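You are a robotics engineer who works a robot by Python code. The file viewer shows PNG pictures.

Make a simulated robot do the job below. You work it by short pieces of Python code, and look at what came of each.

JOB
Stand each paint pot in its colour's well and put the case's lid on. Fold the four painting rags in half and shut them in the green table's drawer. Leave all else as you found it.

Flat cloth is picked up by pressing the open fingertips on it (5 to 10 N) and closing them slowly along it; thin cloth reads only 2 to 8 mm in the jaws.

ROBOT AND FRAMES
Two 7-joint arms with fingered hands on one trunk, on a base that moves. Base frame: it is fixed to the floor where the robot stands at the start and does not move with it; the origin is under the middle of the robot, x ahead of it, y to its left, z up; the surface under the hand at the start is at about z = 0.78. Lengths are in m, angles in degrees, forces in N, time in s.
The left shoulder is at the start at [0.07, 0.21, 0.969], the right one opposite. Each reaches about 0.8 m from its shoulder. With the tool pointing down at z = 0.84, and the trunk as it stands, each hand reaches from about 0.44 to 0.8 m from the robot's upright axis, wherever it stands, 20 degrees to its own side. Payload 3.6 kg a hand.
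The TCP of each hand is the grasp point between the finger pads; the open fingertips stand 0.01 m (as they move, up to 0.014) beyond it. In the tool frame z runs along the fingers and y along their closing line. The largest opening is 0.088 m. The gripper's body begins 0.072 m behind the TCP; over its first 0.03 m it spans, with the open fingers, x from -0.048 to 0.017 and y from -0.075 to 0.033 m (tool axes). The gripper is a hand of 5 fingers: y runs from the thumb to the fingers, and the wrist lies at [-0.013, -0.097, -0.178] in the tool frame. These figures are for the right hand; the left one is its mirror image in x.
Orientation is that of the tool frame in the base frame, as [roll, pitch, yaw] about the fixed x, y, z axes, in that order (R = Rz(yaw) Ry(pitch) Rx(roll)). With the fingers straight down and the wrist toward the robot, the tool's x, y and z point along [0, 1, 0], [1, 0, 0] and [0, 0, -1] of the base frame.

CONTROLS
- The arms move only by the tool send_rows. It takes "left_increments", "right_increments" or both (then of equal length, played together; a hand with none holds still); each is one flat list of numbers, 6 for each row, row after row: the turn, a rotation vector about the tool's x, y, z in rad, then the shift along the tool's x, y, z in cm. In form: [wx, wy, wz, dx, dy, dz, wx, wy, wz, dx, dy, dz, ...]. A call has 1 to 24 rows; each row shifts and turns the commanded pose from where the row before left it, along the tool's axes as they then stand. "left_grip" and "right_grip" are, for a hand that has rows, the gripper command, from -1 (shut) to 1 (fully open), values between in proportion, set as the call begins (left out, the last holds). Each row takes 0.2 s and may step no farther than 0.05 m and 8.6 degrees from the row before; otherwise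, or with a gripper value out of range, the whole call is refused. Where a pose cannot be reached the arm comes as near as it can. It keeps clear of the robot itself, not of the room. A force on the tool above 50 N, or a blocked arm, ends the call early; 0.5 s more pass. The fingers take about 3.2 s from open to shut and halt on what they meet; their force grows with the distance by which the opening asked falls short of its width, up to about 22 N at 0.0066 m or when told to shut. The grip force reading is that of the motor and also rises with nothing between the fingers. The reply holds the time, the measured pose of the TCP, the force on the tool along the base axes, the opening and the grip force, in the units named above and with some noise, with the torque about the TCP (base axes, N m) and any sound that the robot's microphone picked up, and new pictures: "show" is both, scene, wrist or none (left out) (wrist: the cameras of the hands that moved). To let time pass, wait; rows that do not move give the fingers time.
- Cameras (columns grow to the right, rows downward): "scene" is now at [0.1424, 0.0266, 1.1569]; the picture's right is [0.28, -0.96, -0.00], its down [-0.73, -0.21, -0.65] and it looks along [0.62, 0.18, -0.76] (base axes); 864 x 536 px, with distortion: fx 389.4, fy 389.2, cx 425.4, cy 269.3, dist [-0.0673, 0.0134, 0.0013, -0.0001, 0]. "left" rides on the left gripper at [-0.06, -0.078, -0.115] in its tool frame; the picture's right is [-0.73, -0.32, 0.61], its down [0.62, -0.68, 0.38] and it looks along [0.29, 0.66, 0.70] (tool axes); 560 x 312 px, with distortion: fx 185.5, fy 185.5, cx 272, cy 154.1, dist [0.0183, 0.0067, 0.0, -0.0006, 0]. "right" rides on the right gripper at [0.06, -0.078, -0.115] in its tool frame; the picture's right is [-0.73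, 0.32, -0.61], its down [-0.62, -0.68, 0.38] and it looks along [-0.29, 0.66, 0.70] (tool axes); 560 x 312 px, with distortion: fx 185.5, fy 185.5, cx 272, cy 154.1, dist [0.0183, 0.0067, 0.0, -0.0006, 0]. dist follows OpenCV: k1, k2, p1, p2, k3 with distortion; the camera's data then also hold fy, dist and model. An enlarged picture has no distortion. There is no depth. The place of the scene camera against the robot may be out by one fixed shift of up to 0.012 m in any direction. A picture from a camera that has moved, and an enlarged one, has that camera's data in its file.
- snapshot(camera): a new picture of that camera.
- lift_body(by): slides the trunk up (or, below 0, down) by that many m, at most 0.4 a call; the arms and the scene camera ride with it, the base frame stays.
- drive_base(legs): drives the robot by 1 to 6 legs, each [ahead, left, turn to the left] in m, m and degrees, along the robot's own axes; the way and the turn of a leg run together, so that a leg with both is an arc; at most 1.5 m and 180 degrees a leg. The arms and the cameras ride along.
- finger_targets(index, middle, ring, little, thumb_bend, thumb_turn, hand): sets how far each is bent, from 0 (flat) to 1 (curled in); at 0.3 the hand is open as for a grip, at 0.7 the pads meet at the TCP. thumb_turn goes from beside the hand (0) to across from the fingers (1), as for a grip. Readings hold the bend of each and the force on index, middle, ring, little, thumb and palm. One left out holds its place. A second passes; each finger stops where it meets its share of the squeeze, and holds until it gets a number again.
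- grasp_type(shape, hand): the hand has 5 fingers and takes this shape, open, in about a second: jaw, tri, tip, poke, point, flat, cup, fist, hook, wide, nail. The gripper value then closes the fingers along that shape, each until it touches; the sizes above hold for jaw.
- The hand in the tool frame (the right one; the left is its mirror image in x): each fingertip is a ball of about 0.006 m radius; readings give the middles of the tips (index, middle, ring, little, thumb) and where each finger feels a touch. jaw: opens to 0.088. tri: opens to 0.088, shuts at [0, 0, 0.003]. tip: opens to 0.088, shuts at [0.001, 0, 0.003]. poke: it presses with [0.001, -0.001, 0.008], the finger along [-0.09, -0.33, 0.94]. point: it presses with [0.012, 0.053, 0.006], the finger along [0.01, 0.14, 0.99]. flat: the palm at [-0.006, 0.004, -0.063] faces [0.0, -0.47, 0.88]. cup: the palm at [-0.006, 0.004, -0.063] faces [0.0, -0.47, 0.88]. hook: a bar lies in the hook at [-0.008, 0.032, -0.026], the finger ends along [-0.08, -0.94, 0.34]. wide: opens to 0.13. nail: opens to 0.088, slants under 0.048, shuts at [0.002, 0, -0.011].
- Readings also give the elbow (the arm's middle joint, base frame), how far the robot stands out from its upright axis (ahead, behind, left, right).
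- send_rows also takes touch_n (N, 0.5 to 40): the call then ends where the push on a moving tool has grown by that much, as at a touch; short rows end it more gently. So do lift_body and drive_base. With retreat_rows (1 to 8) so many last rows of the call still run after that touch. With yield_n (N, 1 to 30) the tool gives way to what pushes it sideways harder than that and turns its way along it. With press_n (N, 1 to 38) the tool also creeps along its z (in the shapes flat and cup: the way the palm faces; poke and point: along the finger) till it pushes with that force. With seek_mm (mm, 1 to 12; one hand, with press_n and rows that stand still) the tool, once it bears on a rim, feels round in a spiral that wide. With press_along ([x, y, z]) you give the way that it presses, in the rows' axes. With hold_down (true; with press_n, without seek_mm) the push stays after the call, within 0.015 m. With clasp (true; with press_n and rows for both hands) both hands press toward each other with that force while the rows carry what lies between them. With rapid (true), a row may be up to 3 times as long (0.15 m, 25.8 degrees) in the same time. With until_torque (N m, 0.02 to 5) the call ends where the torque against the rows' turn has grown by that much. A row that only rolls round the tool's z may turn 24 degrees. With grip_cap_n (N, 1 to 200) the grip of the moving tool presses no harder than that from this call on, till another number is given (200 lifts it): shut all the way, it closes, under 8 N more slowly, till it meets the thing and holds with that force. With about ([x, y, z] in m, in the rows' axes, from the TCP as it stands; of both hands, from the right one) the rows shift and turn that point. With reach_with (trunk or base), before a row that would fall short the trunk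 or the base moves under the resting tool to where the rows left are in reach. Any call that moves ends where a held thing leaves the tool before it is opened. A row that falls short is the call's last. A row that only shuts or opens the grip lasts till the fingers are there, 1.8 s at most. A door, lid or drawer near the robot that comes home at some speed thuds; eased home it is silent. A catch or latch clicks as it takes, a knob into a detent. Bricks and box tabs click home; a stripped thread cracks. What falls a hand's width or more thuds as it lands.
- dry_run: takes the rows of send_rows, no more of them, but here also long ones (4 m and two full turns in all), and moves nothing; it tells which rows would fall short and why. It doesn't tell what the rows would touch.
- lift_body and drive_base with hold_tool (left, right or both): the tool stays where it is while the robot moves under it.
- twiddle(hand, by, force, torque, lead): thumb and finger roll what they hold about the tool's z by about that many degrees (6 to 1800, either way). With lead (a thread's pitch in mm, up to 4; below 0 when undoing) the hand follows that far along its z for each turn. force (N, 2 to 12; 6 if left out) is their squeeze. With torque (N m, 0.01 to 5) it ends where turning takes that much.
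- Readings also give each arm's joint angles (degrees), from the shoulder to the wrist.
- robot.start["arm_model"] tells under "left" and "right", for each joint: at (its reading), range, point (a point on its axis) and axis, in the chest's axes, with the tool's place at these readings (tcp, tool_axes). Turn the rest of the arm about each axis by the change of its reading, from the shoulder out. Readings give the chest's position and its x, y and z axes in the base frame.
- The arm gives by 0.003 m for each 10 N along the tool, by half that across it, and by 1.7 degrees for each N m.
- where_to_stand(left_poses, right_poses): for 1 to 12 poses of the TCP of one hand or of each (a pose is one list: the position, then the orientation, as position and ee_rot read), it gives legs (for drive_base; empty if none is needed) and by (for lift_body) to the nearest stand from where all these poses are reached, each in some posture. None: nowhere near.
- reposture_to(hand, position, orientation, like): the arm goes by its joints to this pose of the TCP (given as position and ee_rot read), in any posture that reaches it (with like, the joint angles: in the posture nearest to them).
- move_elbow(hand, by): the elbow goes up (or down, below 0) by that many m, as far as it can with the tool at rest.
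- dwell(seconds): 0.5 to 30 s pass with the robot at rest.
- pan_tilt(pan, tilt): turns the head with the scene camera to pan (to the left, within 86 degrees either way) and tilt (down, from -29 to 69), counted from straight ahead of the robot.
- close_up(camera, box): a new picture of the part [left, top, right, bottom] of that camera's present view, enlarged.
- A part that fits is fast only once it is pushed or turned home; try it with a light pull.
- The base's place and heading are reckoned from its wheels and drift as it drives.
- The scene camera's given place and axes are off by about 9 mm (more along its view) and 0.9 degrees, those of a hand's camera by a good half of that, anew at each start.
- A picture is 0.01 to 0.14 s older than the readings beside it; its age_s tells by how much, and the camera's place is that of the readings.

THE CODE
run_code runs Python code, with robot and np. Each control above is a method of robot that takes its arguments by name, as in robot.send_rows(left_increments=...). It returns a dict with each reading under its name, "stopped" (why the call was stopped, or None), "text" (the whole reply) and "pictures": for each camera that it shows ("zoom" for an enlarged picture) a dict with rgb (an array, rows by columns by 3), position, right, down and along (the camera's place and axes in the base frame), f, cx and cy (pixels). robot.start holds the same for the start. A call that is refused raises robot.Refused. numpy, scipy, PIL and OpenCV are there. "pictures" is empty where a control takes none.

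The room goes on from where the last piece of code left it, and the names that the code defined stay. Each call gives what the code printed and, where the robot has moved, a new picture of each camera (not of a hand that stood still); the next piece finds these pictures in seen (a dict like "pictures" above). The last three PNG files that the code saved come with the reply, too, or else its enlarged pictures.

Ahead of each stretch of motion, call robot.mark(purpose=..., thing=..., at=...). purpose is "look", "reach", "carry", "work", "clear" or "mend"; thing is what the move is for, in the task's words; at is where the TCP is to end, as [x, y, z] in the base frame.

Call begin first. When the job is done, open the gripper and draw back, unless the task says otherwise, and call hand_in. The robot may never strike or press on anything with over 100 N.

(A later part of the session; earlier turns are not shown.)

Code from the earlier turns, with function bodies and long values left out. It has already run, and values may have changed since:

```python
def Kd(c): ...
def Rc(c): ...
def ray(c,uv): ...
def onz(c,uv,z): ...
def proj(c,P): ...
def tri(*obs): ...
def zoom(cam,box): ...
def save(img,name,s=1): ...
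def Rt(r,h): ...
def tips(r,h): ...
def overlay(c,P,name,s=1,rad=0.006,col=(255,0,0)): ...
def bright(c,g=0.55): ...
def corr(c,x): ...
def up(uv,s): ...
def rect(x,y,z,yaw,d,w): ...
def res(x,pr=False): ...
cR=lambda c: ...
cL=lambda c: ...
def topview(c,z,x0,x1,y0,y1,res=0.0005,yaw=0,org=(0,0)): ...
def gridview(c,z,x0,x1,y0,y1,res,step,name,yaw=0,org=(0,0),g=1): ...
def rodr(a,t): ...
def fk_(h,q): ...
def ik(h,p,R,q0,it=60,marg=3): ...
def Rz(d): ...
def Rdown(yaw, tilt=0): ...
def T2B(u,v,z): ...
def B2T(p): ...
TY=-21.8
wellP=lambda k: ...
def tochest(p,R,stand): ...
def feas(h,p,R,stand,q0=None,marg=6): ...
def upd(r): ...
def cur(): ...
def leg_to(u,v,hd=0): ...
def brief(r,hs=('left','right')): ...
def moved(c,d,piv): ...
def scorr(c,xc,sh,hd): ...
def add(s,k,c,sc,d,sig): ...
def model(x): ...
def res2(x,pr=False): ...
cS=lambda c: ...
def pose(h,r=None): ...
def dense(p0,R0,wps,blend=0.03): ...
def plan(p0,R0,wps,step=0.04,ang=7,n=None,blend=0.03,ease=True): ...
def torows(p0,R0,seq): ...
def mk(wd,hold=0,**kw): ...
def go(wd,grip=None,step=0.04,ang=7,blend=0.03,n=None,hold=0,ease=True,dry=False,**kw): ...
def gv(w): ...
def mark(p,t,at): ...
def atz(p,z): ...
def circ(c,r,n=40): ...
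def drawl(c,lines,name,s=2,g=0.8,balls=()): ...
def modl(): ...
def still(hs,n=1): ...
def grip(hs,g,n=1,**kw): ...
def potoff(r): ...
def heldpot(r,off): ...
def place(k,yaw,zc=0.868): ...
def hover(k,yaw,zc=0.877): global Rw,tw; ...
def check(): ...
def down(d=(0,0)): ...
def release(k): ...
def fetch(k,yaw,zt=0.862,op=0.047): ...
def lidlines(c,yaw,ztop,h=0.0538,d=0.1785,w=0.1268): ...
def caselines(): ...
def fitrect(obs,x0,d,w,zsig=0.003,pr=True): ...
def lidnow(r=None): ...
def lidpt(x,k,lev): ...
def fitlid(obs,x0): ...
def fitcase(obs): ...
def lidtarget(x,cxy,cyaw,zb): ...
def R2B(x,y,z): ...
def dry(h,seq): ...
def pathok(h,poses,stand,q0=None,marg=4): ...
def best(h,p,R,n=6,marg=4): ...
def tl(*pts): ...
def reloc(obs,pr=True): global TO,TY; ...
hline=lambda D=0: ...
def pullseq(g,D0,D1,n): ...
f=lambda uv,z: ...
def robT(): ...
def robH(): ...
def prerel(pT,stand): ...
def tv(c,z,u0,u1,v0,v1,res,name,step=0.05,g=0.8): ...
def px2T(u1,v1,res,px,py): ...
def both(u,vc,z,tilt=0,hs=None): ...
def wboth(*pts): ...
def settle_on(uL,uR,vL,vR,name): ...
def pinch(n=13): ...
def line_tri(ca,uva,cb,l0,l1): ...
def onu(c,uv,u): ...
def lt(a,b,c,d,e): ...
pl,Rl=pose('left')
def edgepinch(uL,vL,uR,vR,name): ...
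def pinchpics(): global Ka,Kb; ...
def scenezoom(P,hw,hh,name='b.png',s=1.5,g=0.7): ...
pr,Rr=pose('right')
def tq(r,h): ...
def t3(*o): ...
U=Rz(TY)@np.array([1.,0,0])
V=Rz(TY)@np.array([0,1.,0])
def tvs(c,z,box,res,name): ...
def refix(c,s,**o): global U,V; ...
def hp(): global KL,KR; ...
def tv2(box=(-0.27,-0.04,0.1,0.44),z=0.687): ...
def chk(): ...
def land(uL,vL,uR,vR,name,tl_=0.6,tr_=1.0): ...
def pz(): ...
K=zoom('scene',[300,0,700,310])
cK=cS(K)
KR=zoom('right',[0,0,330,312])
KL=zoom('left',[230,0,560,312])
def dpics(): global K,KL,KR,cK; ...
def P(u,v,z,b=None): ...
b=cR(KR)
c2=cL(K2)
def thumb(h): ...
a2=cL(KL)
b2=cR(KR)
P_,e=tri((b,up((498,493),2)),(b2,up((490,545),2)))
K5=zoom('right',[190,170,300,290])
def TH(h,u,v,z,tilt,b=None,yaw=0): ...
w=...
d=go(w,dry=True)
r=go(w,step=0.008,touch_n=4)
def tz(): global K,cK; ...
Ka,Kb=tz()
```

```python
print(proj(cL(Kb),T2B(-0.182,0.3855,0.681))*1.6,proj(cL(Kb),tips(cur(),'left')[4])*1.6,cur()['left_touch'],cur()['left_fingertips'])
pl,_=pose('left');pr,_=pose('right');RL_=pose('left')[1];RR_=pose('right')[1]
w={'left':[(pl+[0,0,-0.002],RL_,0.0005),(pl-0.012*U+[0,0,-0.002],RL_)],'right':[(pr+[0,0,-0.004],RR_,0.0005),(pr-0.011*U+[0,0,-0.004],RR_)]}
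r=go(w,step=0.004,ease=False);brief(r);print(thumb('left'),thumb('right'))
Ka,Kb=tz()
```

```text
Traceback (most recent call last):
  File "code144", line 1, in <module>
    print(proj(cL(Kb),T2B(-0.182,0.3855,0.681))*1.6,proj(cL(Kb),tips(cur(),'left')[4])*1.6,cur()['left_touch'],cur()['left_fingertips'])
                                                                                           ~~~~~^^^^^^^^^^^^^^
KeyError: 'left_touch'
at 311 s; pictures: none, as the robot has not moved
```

```python
print(proj(cL(Kb),T2B(-0.182,0.3855,0.681))*1.6,proj(cL(Kb),tips(cur(),'left')[4])*1.6,cur()['left_fingertips'])
pl,RL_=pose('left');pr,RR_=pose('right')
w={'left':[(pl+[0,0,-0.002],RL_,0.0005),(pl-0.012*U+[0,0,-0.002],RL_)],'right':[(pr+[0,0,-0.004],RR_,0.0005),(pr-0.011*U+[0,0,-0.004],RR_)]}
r=go(w,step=0.004,ease=False);brief(r);print(thumb('left'),thumb('right'))
Ka,Kb=tz()
```

```text
[[384.9753 260.4974]] [[364.8235 226.8367]] [[-0.0105, 0.0816, -0.0208], [0.0086, 0.0887, -0.0155], [0.0271, 0.0826, -0.0209], [0.0454, 0.0634, -0.0314], [-0.0002, -0.0363, 0.0024]]
t 312.4 stopped None base [0.0049, 0.4746, -22.1] chest [0.0045, 0.4744, 1.0509]
  left T [-0.1558  0.3771  0.6941] rot [175.0, -0.1, 59.8] F [0.7, -0.8, 2.5] w 0.1029 g 1.3 ff [0.0, 0.0, 0.0, 0.0, 2.4, 0.0] q [87.0, 16.4, -122.2, 103.5, 29.8, -63.2, 107.7]
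  right T [-0.1237  0.1479  0.7016] rot [173.2, 0.0, 67.6] F [0.3, -0.1, 0.7] w 0.0563 g 0.0 ff [0.1, 0.0, 0.1, 0.0, 0.0, 0.0] q [85.9, 54.0, -120.3, 109.5, -158.6, 48.9, -86.5]
[-0.1891  0.3818  0.6888] [-0.1587  0.1476  0.6944]
at 312 s; pictures: scene, right, left, c.png, b.png, a.png
```

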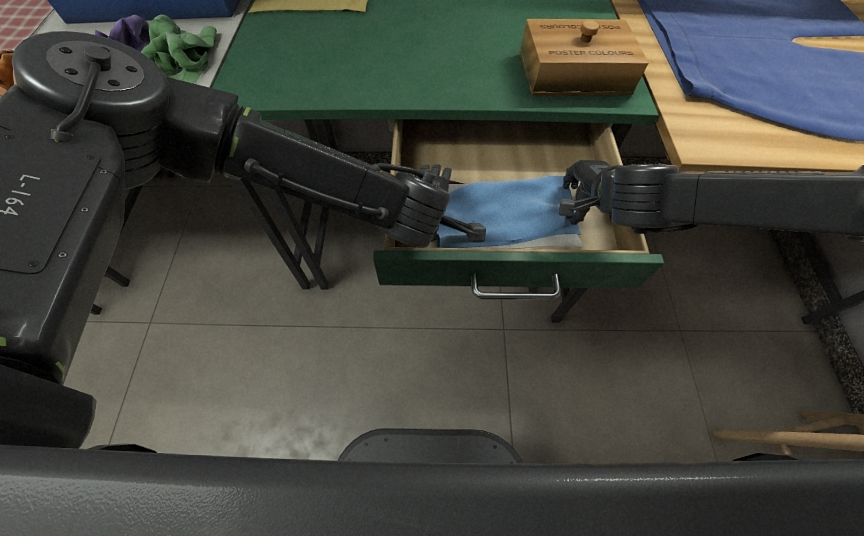

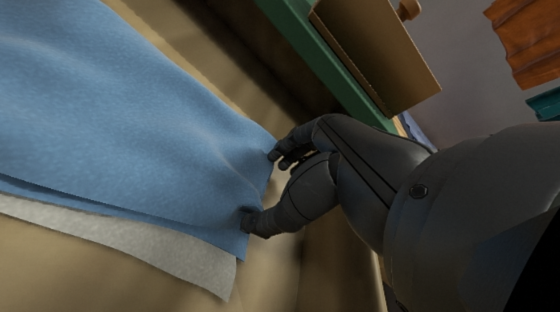

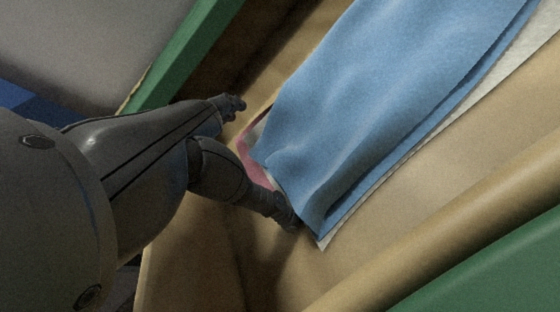

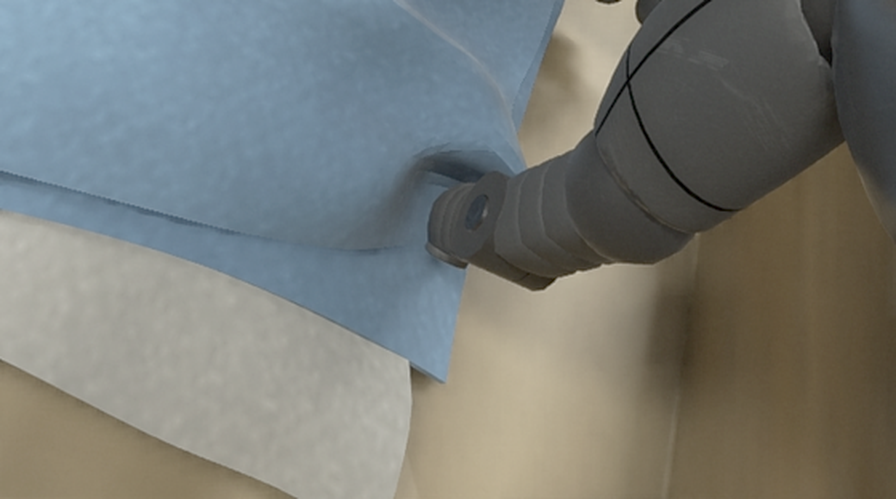

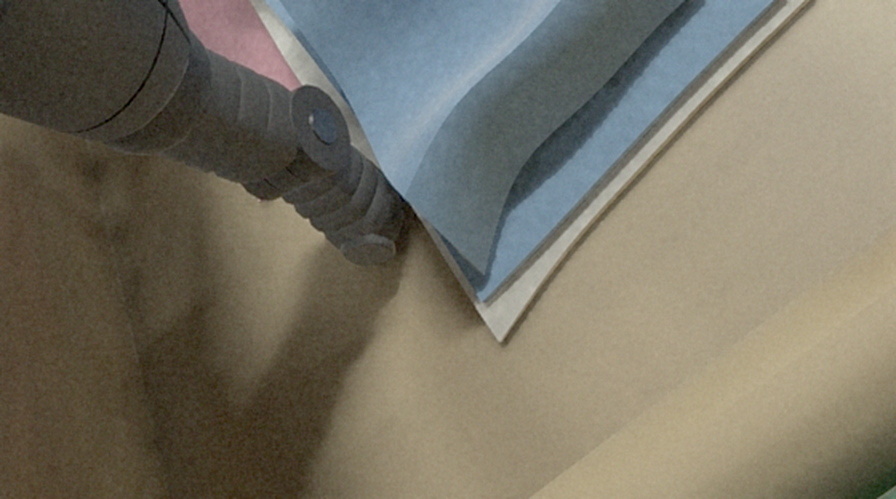

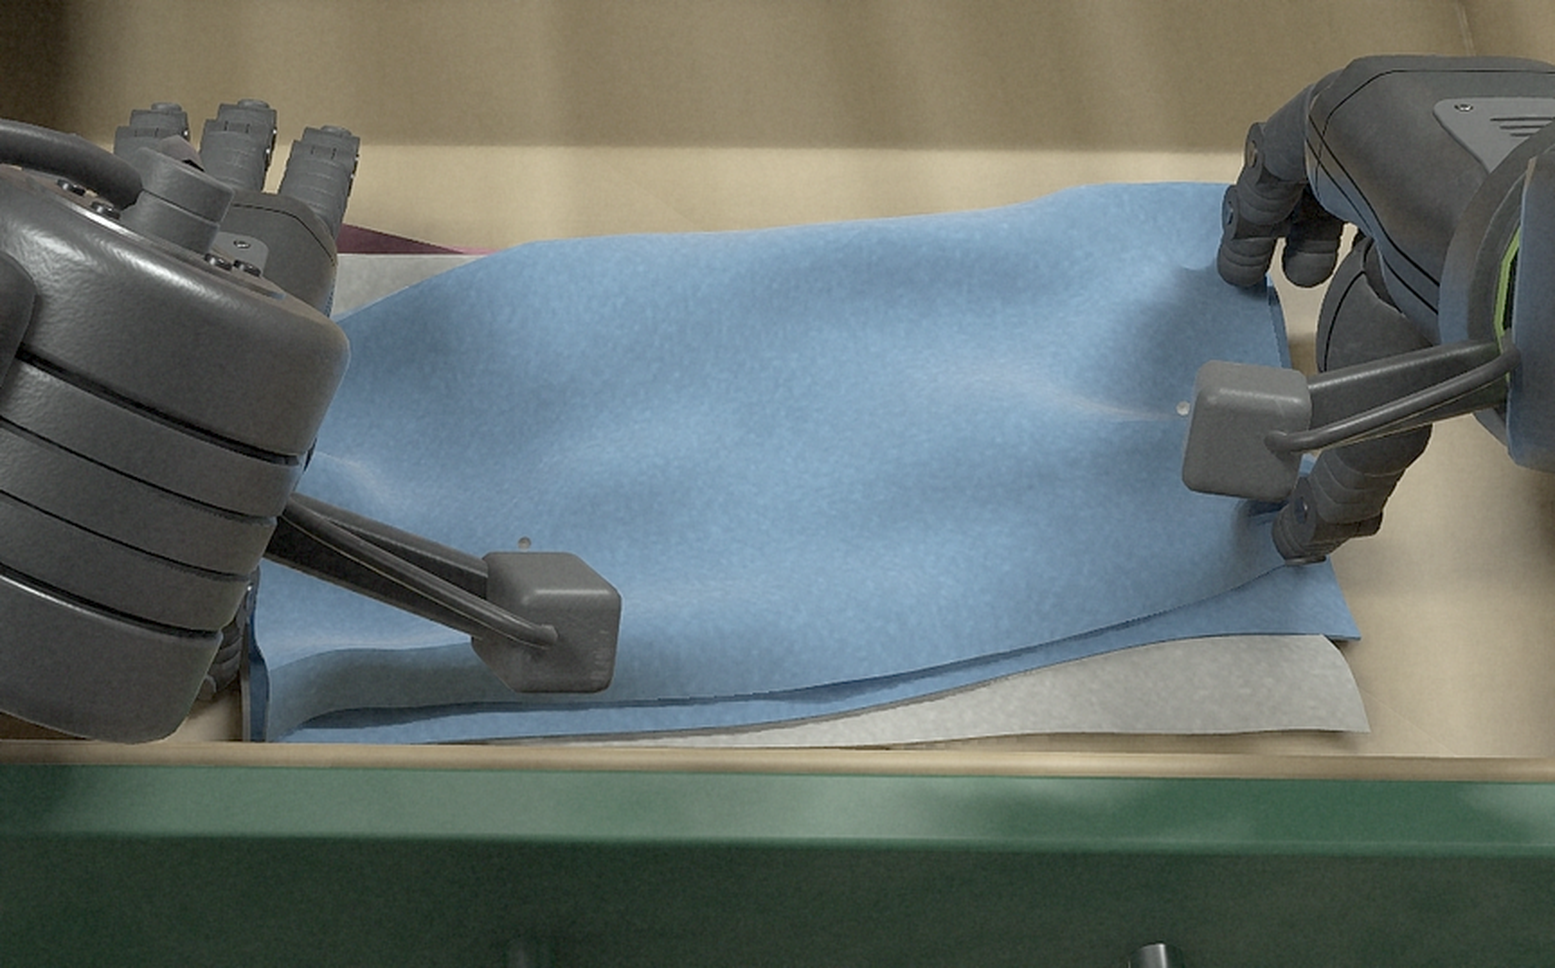

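```python
pl,RL_=pose('left');pr,RR_=pose('right')
w={'left':[(pl+[0,0,0.012]+0.003*V,RL_)],'right':[(pr-0.013*U-0.002*V,RR_)]}
d=go(w,dry=True);print(d[:100]);assert d.startswith('every')
r=go(w,step=0.004,ease=False);brief(r);print(thumb('left'),thumb('right'))
Ka,Kb=tz()
```

```text
every row is in reach
left fingertips at the last pose, as now bent (base frame): [[0.532, 0.239, 0.
t 313.6 stopped None base [0.0048, 0.4746, -22.1] chest [0.0045, 0.4745, 1.0522]
  left T [-0.156   0.3801  0.7045] rot [174.9, -0.1, 59.7] F [0.0, -0.5, 0.3] w 0.1031 g 0.0 ff [0.1, 0.1, 0.0, 0.1, 0.0, 0.0] q [88.4, 17.2, -122.1, 105.1, 30.5, -63.6, 107.5]
  right T [-0.137   0.1462  0.702 ] rot [173.2, 0.0, 67.6] F [0.2, -0.3, -0.2] w 0.0563 g 0.1 ff [0.0, 0.1, 0.0, 0.1, 0.1, 0.0] q [85.4, 55.7, -120.4, 112.3, -160.4, 50.1, -85.7]
[-0.19    0.3846  0.6997] [-0.172   0.146   0.6948]
at 314 s; pictures: scene, right, left, c.png, b.png, a.png
```

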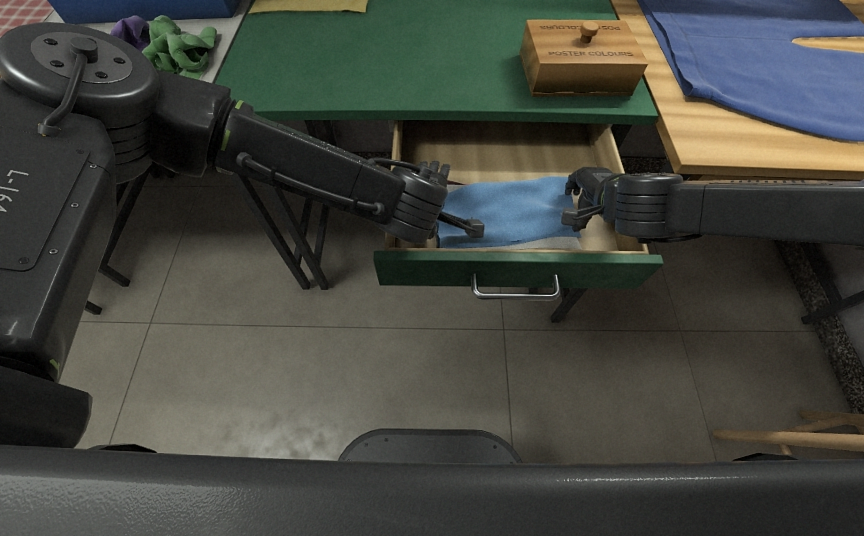

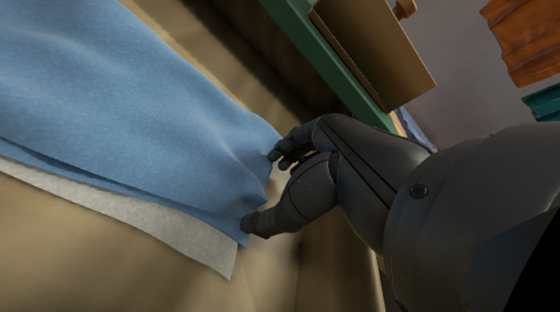

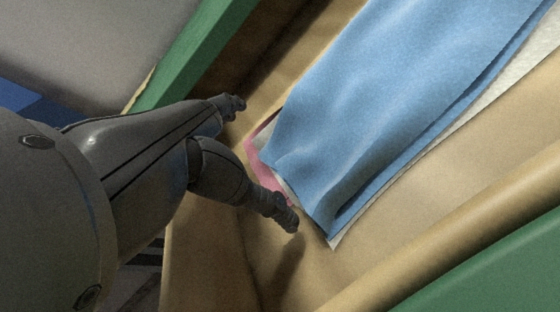

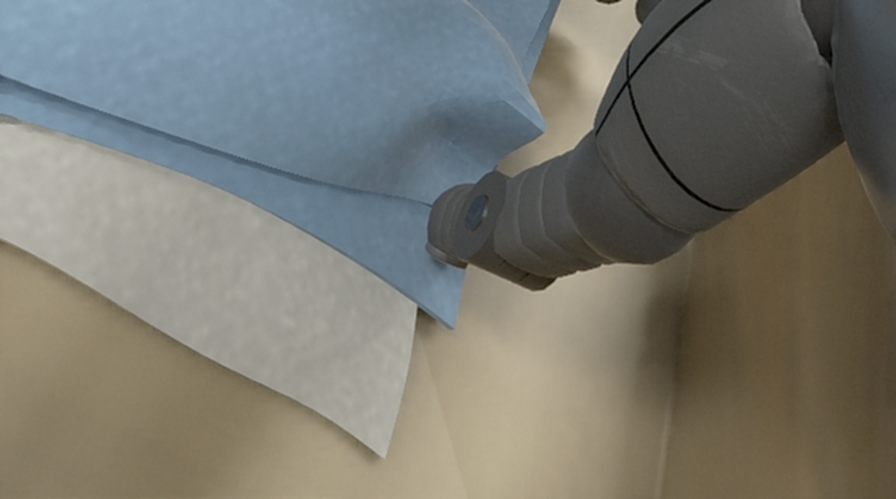

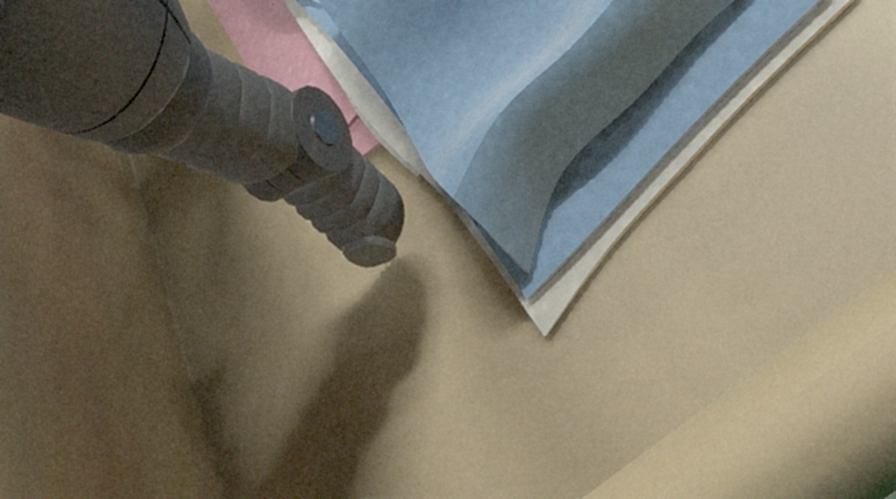

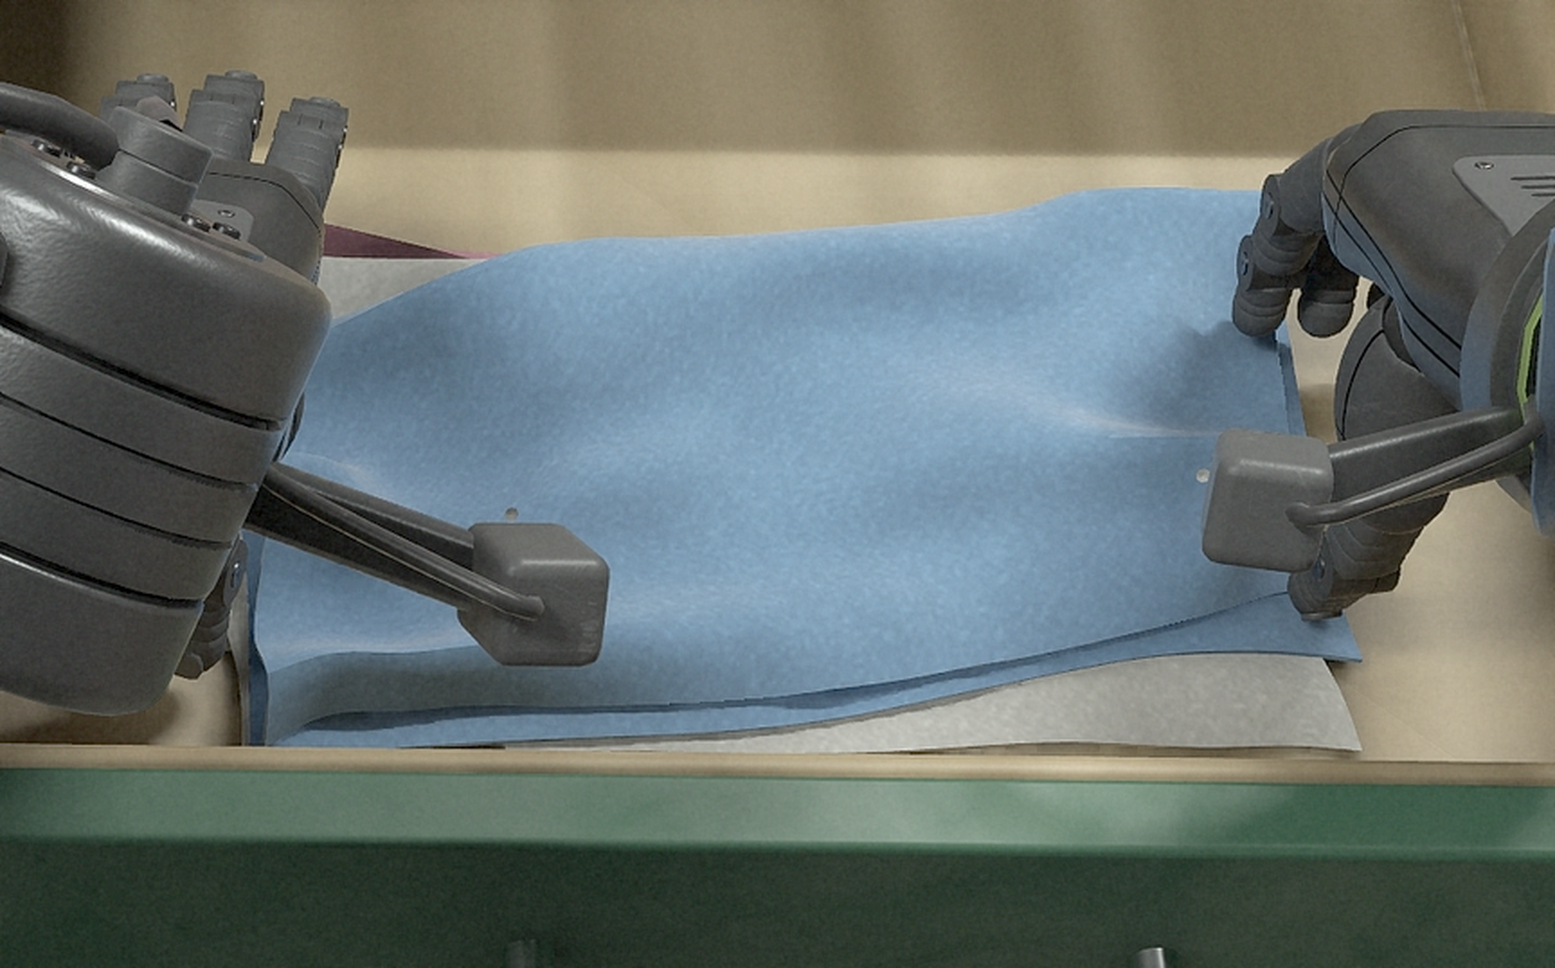

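```python
def IX(u,v,z,tilt,b=None):
    R=Rdown(TY,tilt);t=np.array([-0.0052,0.034,0.0036]);return (T2B(u,v,z)-R@t,R)+((b,) if b is not None else ())
def index(h): return B2T(tips(cur(),h)[0])
print('corner',B2T(onz(cL(Kb),up((420,177),1.6),0.682)),B2T(onz(cL(Kb),up((546,338),1.6),0.682)))
pl,RL_=pose('left');pr,RR_=pose('right')
w={'left':[(pl+[0,0,0.035],RL_,0.015),IX(-0.098,0.357,0.735,-12)],'right':[(pr+[0,0,0.03],RR_,0.015),P(-0.13,0.16,0.765)]}
d=go(w,dry=True);print(d[:100]);assert d.startswith('every')
mark('mend','white painting rag',IX(-0.075,0.357,0.698,-12)[0])
r=go(w,grip=gv(0.056),step=0.015,ang=4);brief(r);print(index('left'),r['left_fingertips'])
dpics()
```

```text
corner [-0.1817  0.3782  0.682 ] [-0.215   0.3745  0.682 ]
every row is in reach
left fingertips at the last pose, as now bent (base frame): [[0.56, 0.22, 0.75
t 315.6 stopped None base [0.0048, 0.4746, -22.1] chest [0.0048, 0.4742, 1.0532]
  left T [-0.1313  0.3614  0.7459] rot [-168.0, 0.2, 67.7] F [0.8, 0.0, -0.1] w 0.0563 g 0.0 ff [0.0, 0.0, 0.0, 0.0, 0.0, 0.0] q [93.4, 11.9, -115.1, 89.6, 66.0, -61.9, 88.5]
  right T [-0.1303  0.1597  0.7647] rot [179.5, -0.2, 67.5] F [-0.1, -0.3, -0.4] w 0.0563 g 0.0 ff [0.0, 0.0, 0.0, 0.0, 0.0, 0.1] q [96.6, 54.7, -119.3, 113.9, -137.6, 53.4, -98.7]
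[-0.0983  0.3563  0.7359] [[-0.0051, 0.0343, 0.0029], [0.0095, 0.0338, 0.0029], [0.0232, 0.0357, 0.0], [0.0347, 0.0353, -0.0097], [-0.0003, -0.0346, 0.0017]]
at 316 s; pictures: scene, right, left, a.png, b.png, c.png
```

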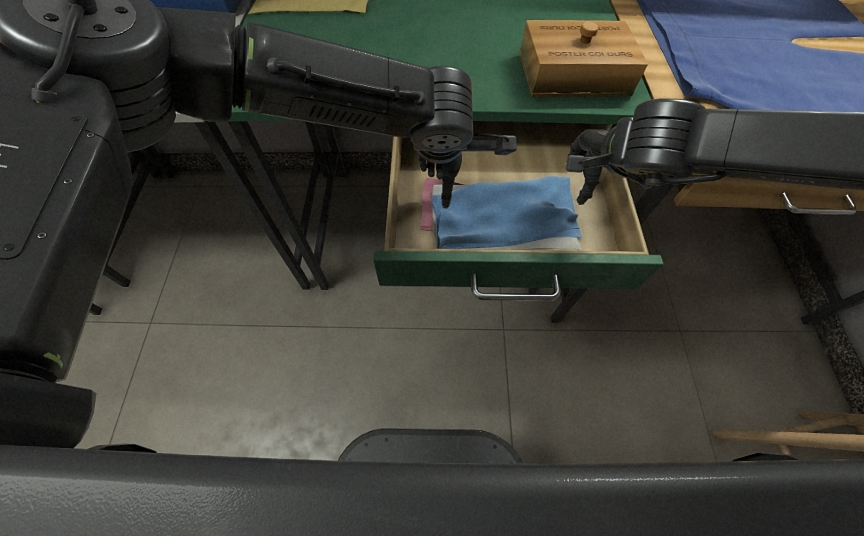

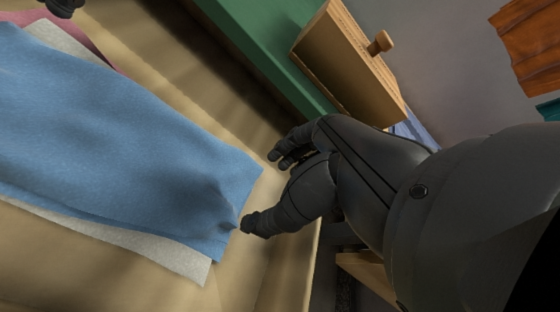

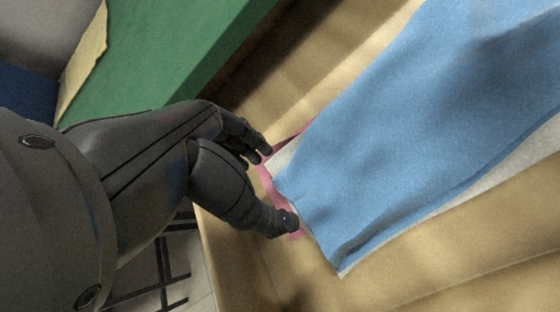

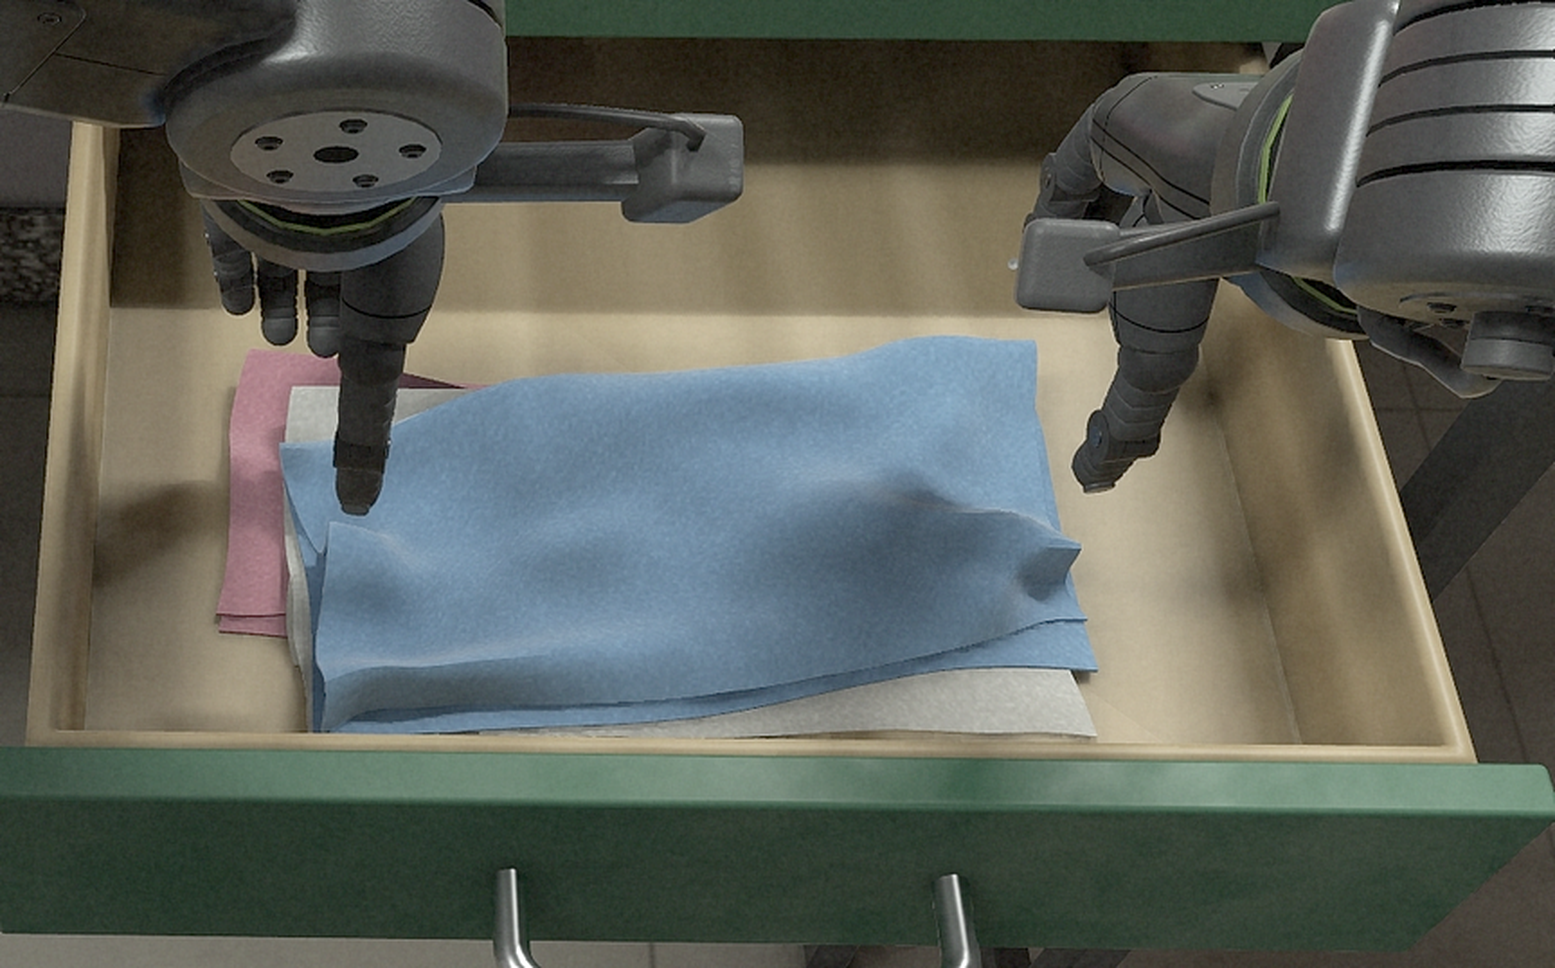

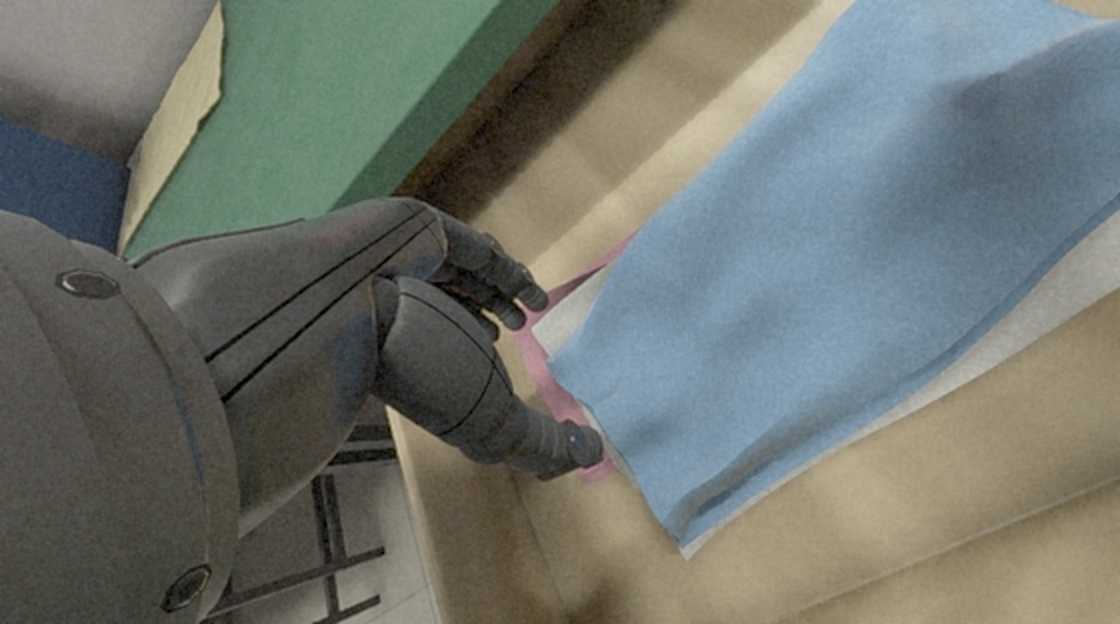

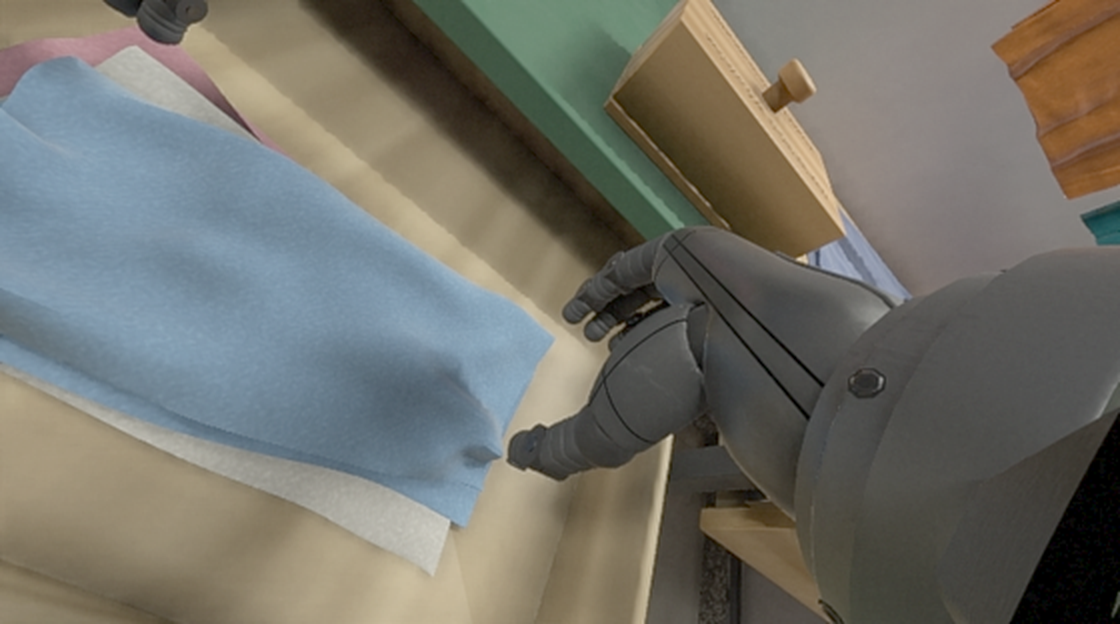

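```python
a=cL(KL);b=cR(KR)
t3((cK,(290,386)),(a,(532,333)),(b,(135,45)))
t3((cK,(280,443)),(a,(548,362)),(b,(72,56)))
t3((cK,(478,388)),(a,(611,263)),(b,(258,141)))
def lz():
    K3=zoom('scene',[405,170,495,255]);save(bright(K3,0.7)['rgb'],'a.png',1.5);K4=zoom('left',[230,130,400,300]);save(bright(K4,0.6)['rgb'],'b.png',2);return K3,K4
K3,K4=lz()
```

```text
[-0.0891  0.3806  0.6996] [0.0002, 0.0017, 0.0015]
[-0.1087  0.3831  0.6961] [0.0004, 0.0008, 0.0008]
[-0.0921  0.3219  0.7049] [0.0014, 0.001, 0.0009]
at 316 s; pictures: a.png, b.png
```

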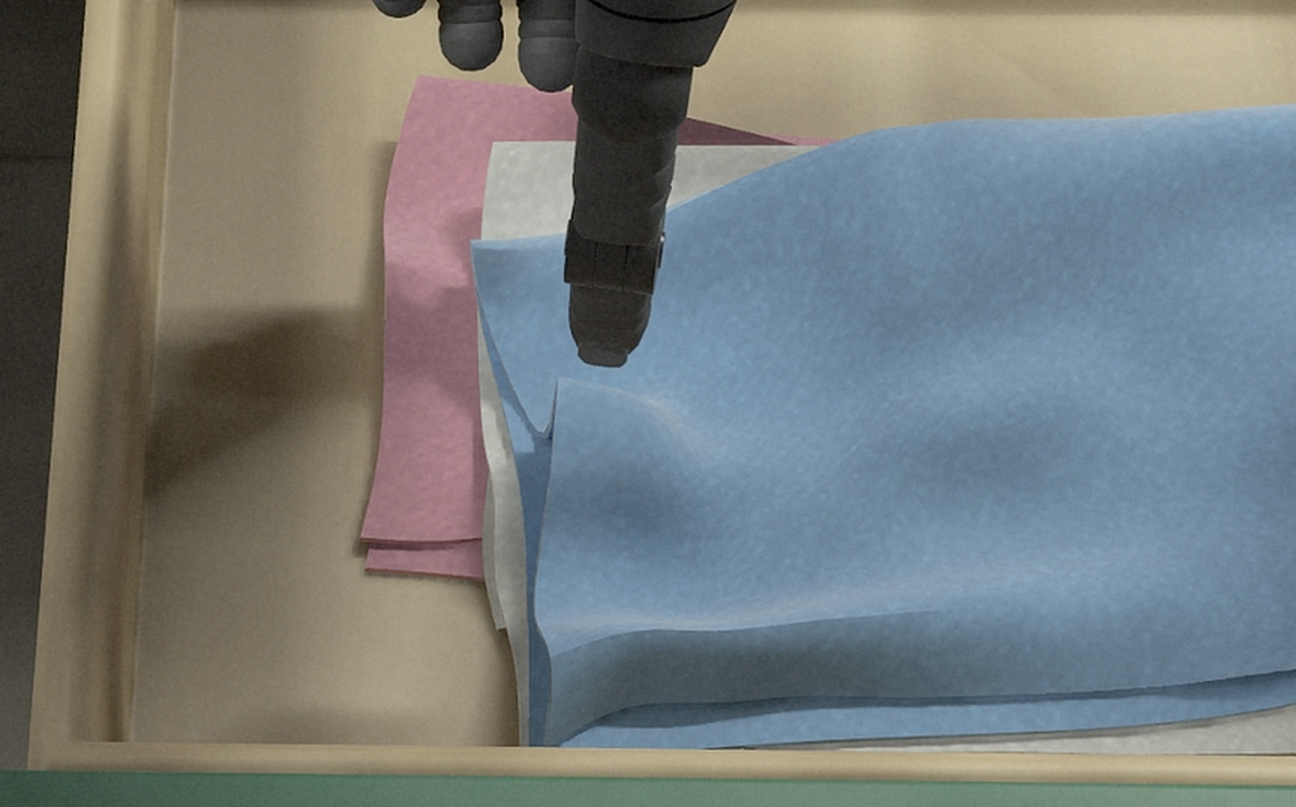

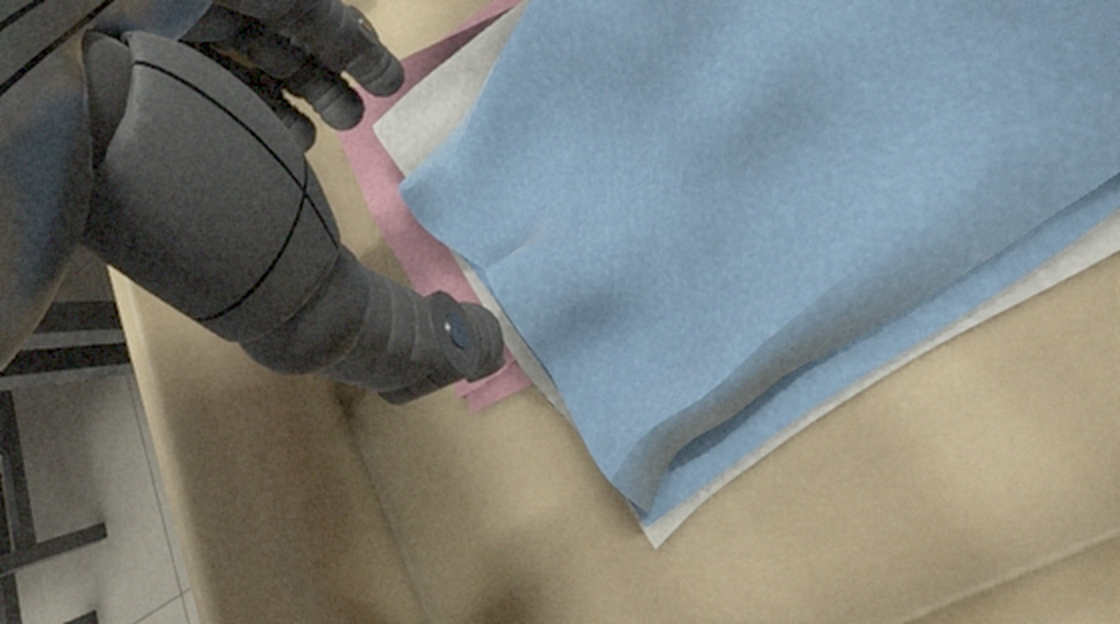

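```python
def corners():
    global K3,K4
    K3,K4=lz()
r=go({'left':[IX(-0.102,0.358,0.712,-12,0.005),IX(-0.103,0.358,0.6975,-12,0.001)]},step=0.012);print(r['left_wrist_force'],index('left'))
r=go({'left':[IX(-0.09,0.358,0.6975,-12)]},step=0.004,ease=False);print(r['left_wrist_force'],index('left'))
corners()
```

```text
[0.6, -0.5, 0.3] [-0.1019  0.3587  0.6991]
[0.3, 0.0, 0.4] [-0.0897  0.3583  0.6978]
at 318 s; pictures: scene, left, a.png, b.png
```

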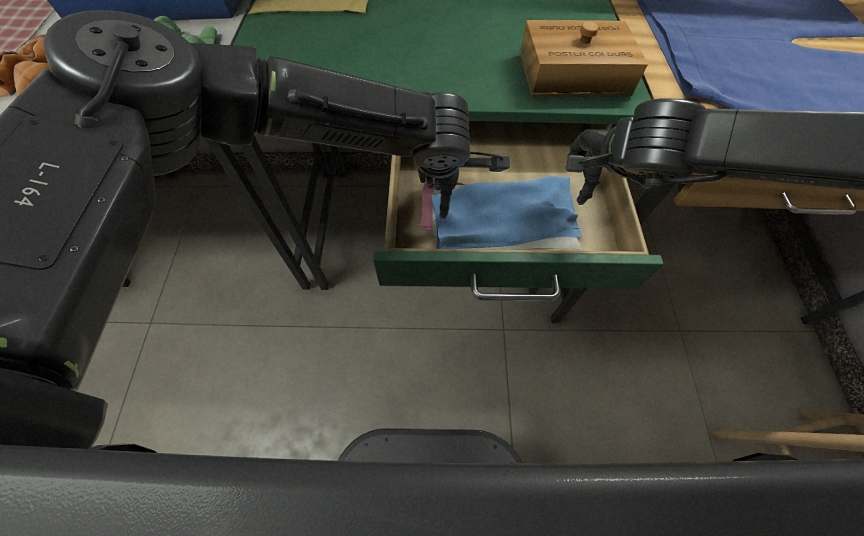

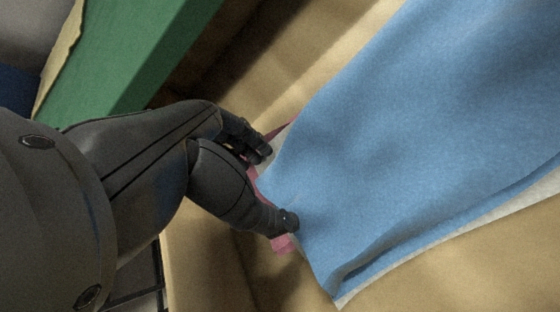

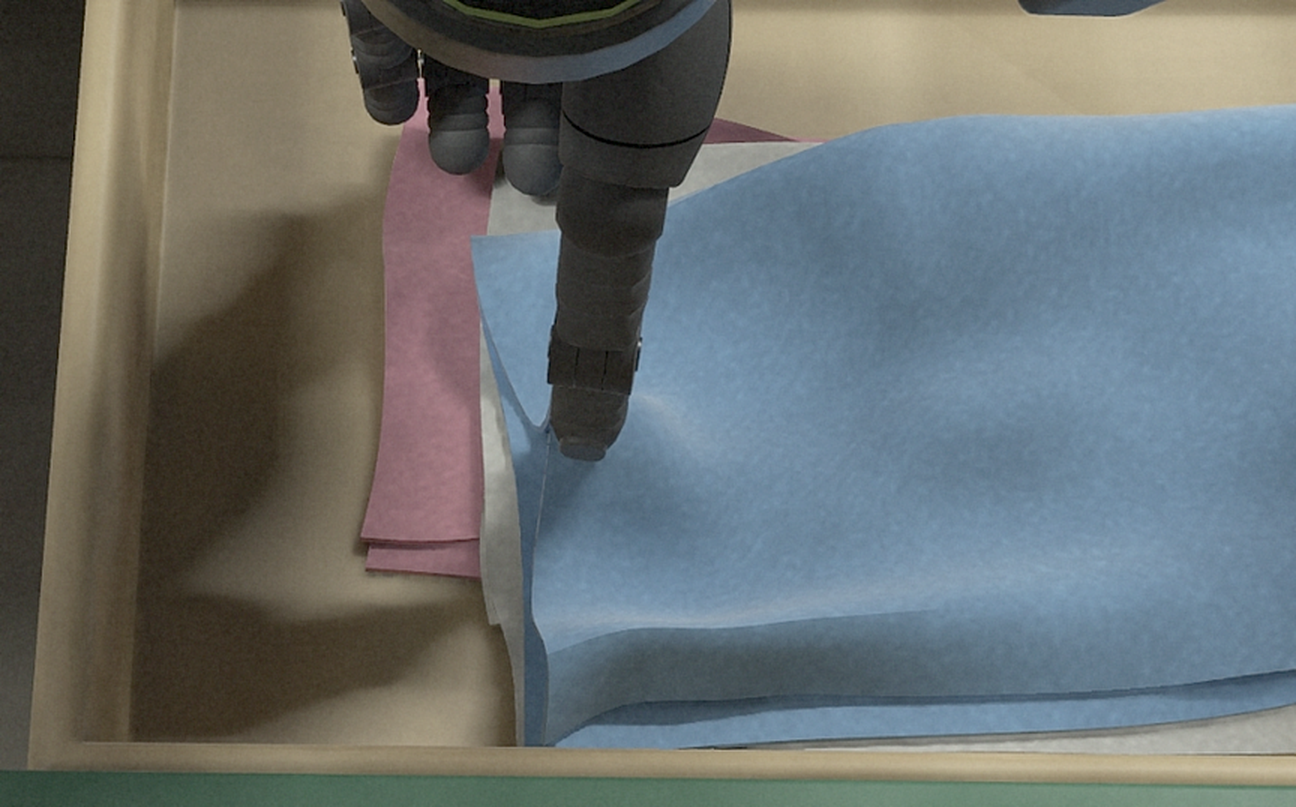

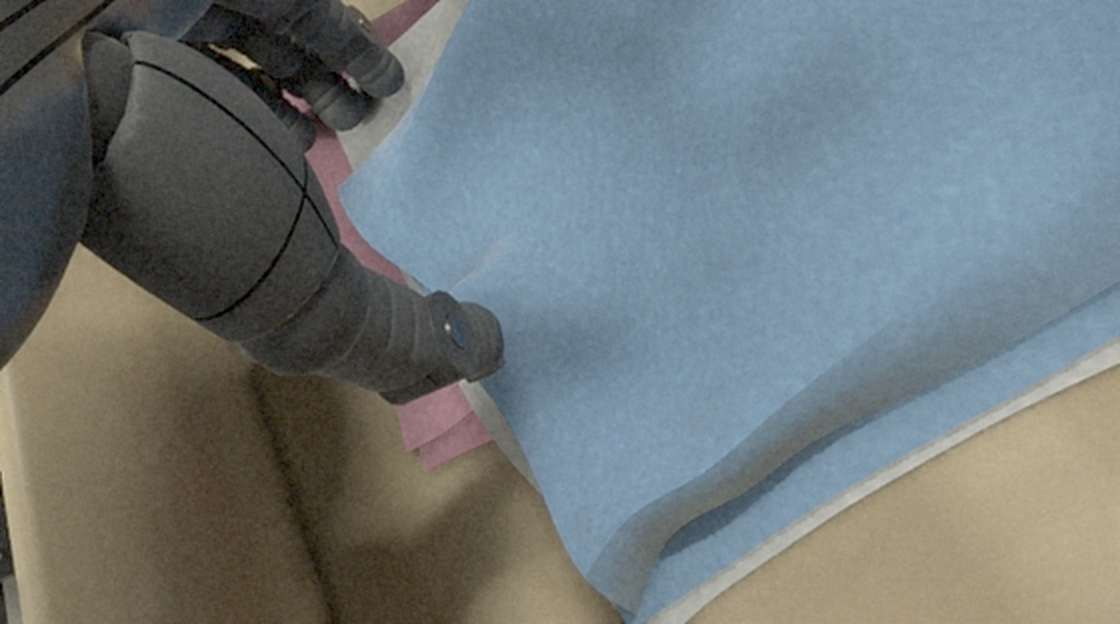

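```python
r=go({'left':[IX(-0.096,0.358,0.703,-12,0.003),IX(-0.102,0.358,0.701,-12,0.002),IX(-0.102,0.358,0.694,-12)]},step=0.006,ease=False);print(r['left_wrist_force'],index('left'))
r=go({'left':[IX(-0.09,0.358,0.694,-12)]},step=0.004,ease=False);print(r['left_wrist_force'],index('left'))
corners()
```

```text
[1.0, -0.1, 1.3] [-0.1009  0.3579  0.6948]
[-0.2, 0.2, 1.4] [-0.0912  0.3577  0.6938]
at 321 s; pictures: scene, left, a.png, b.png
```

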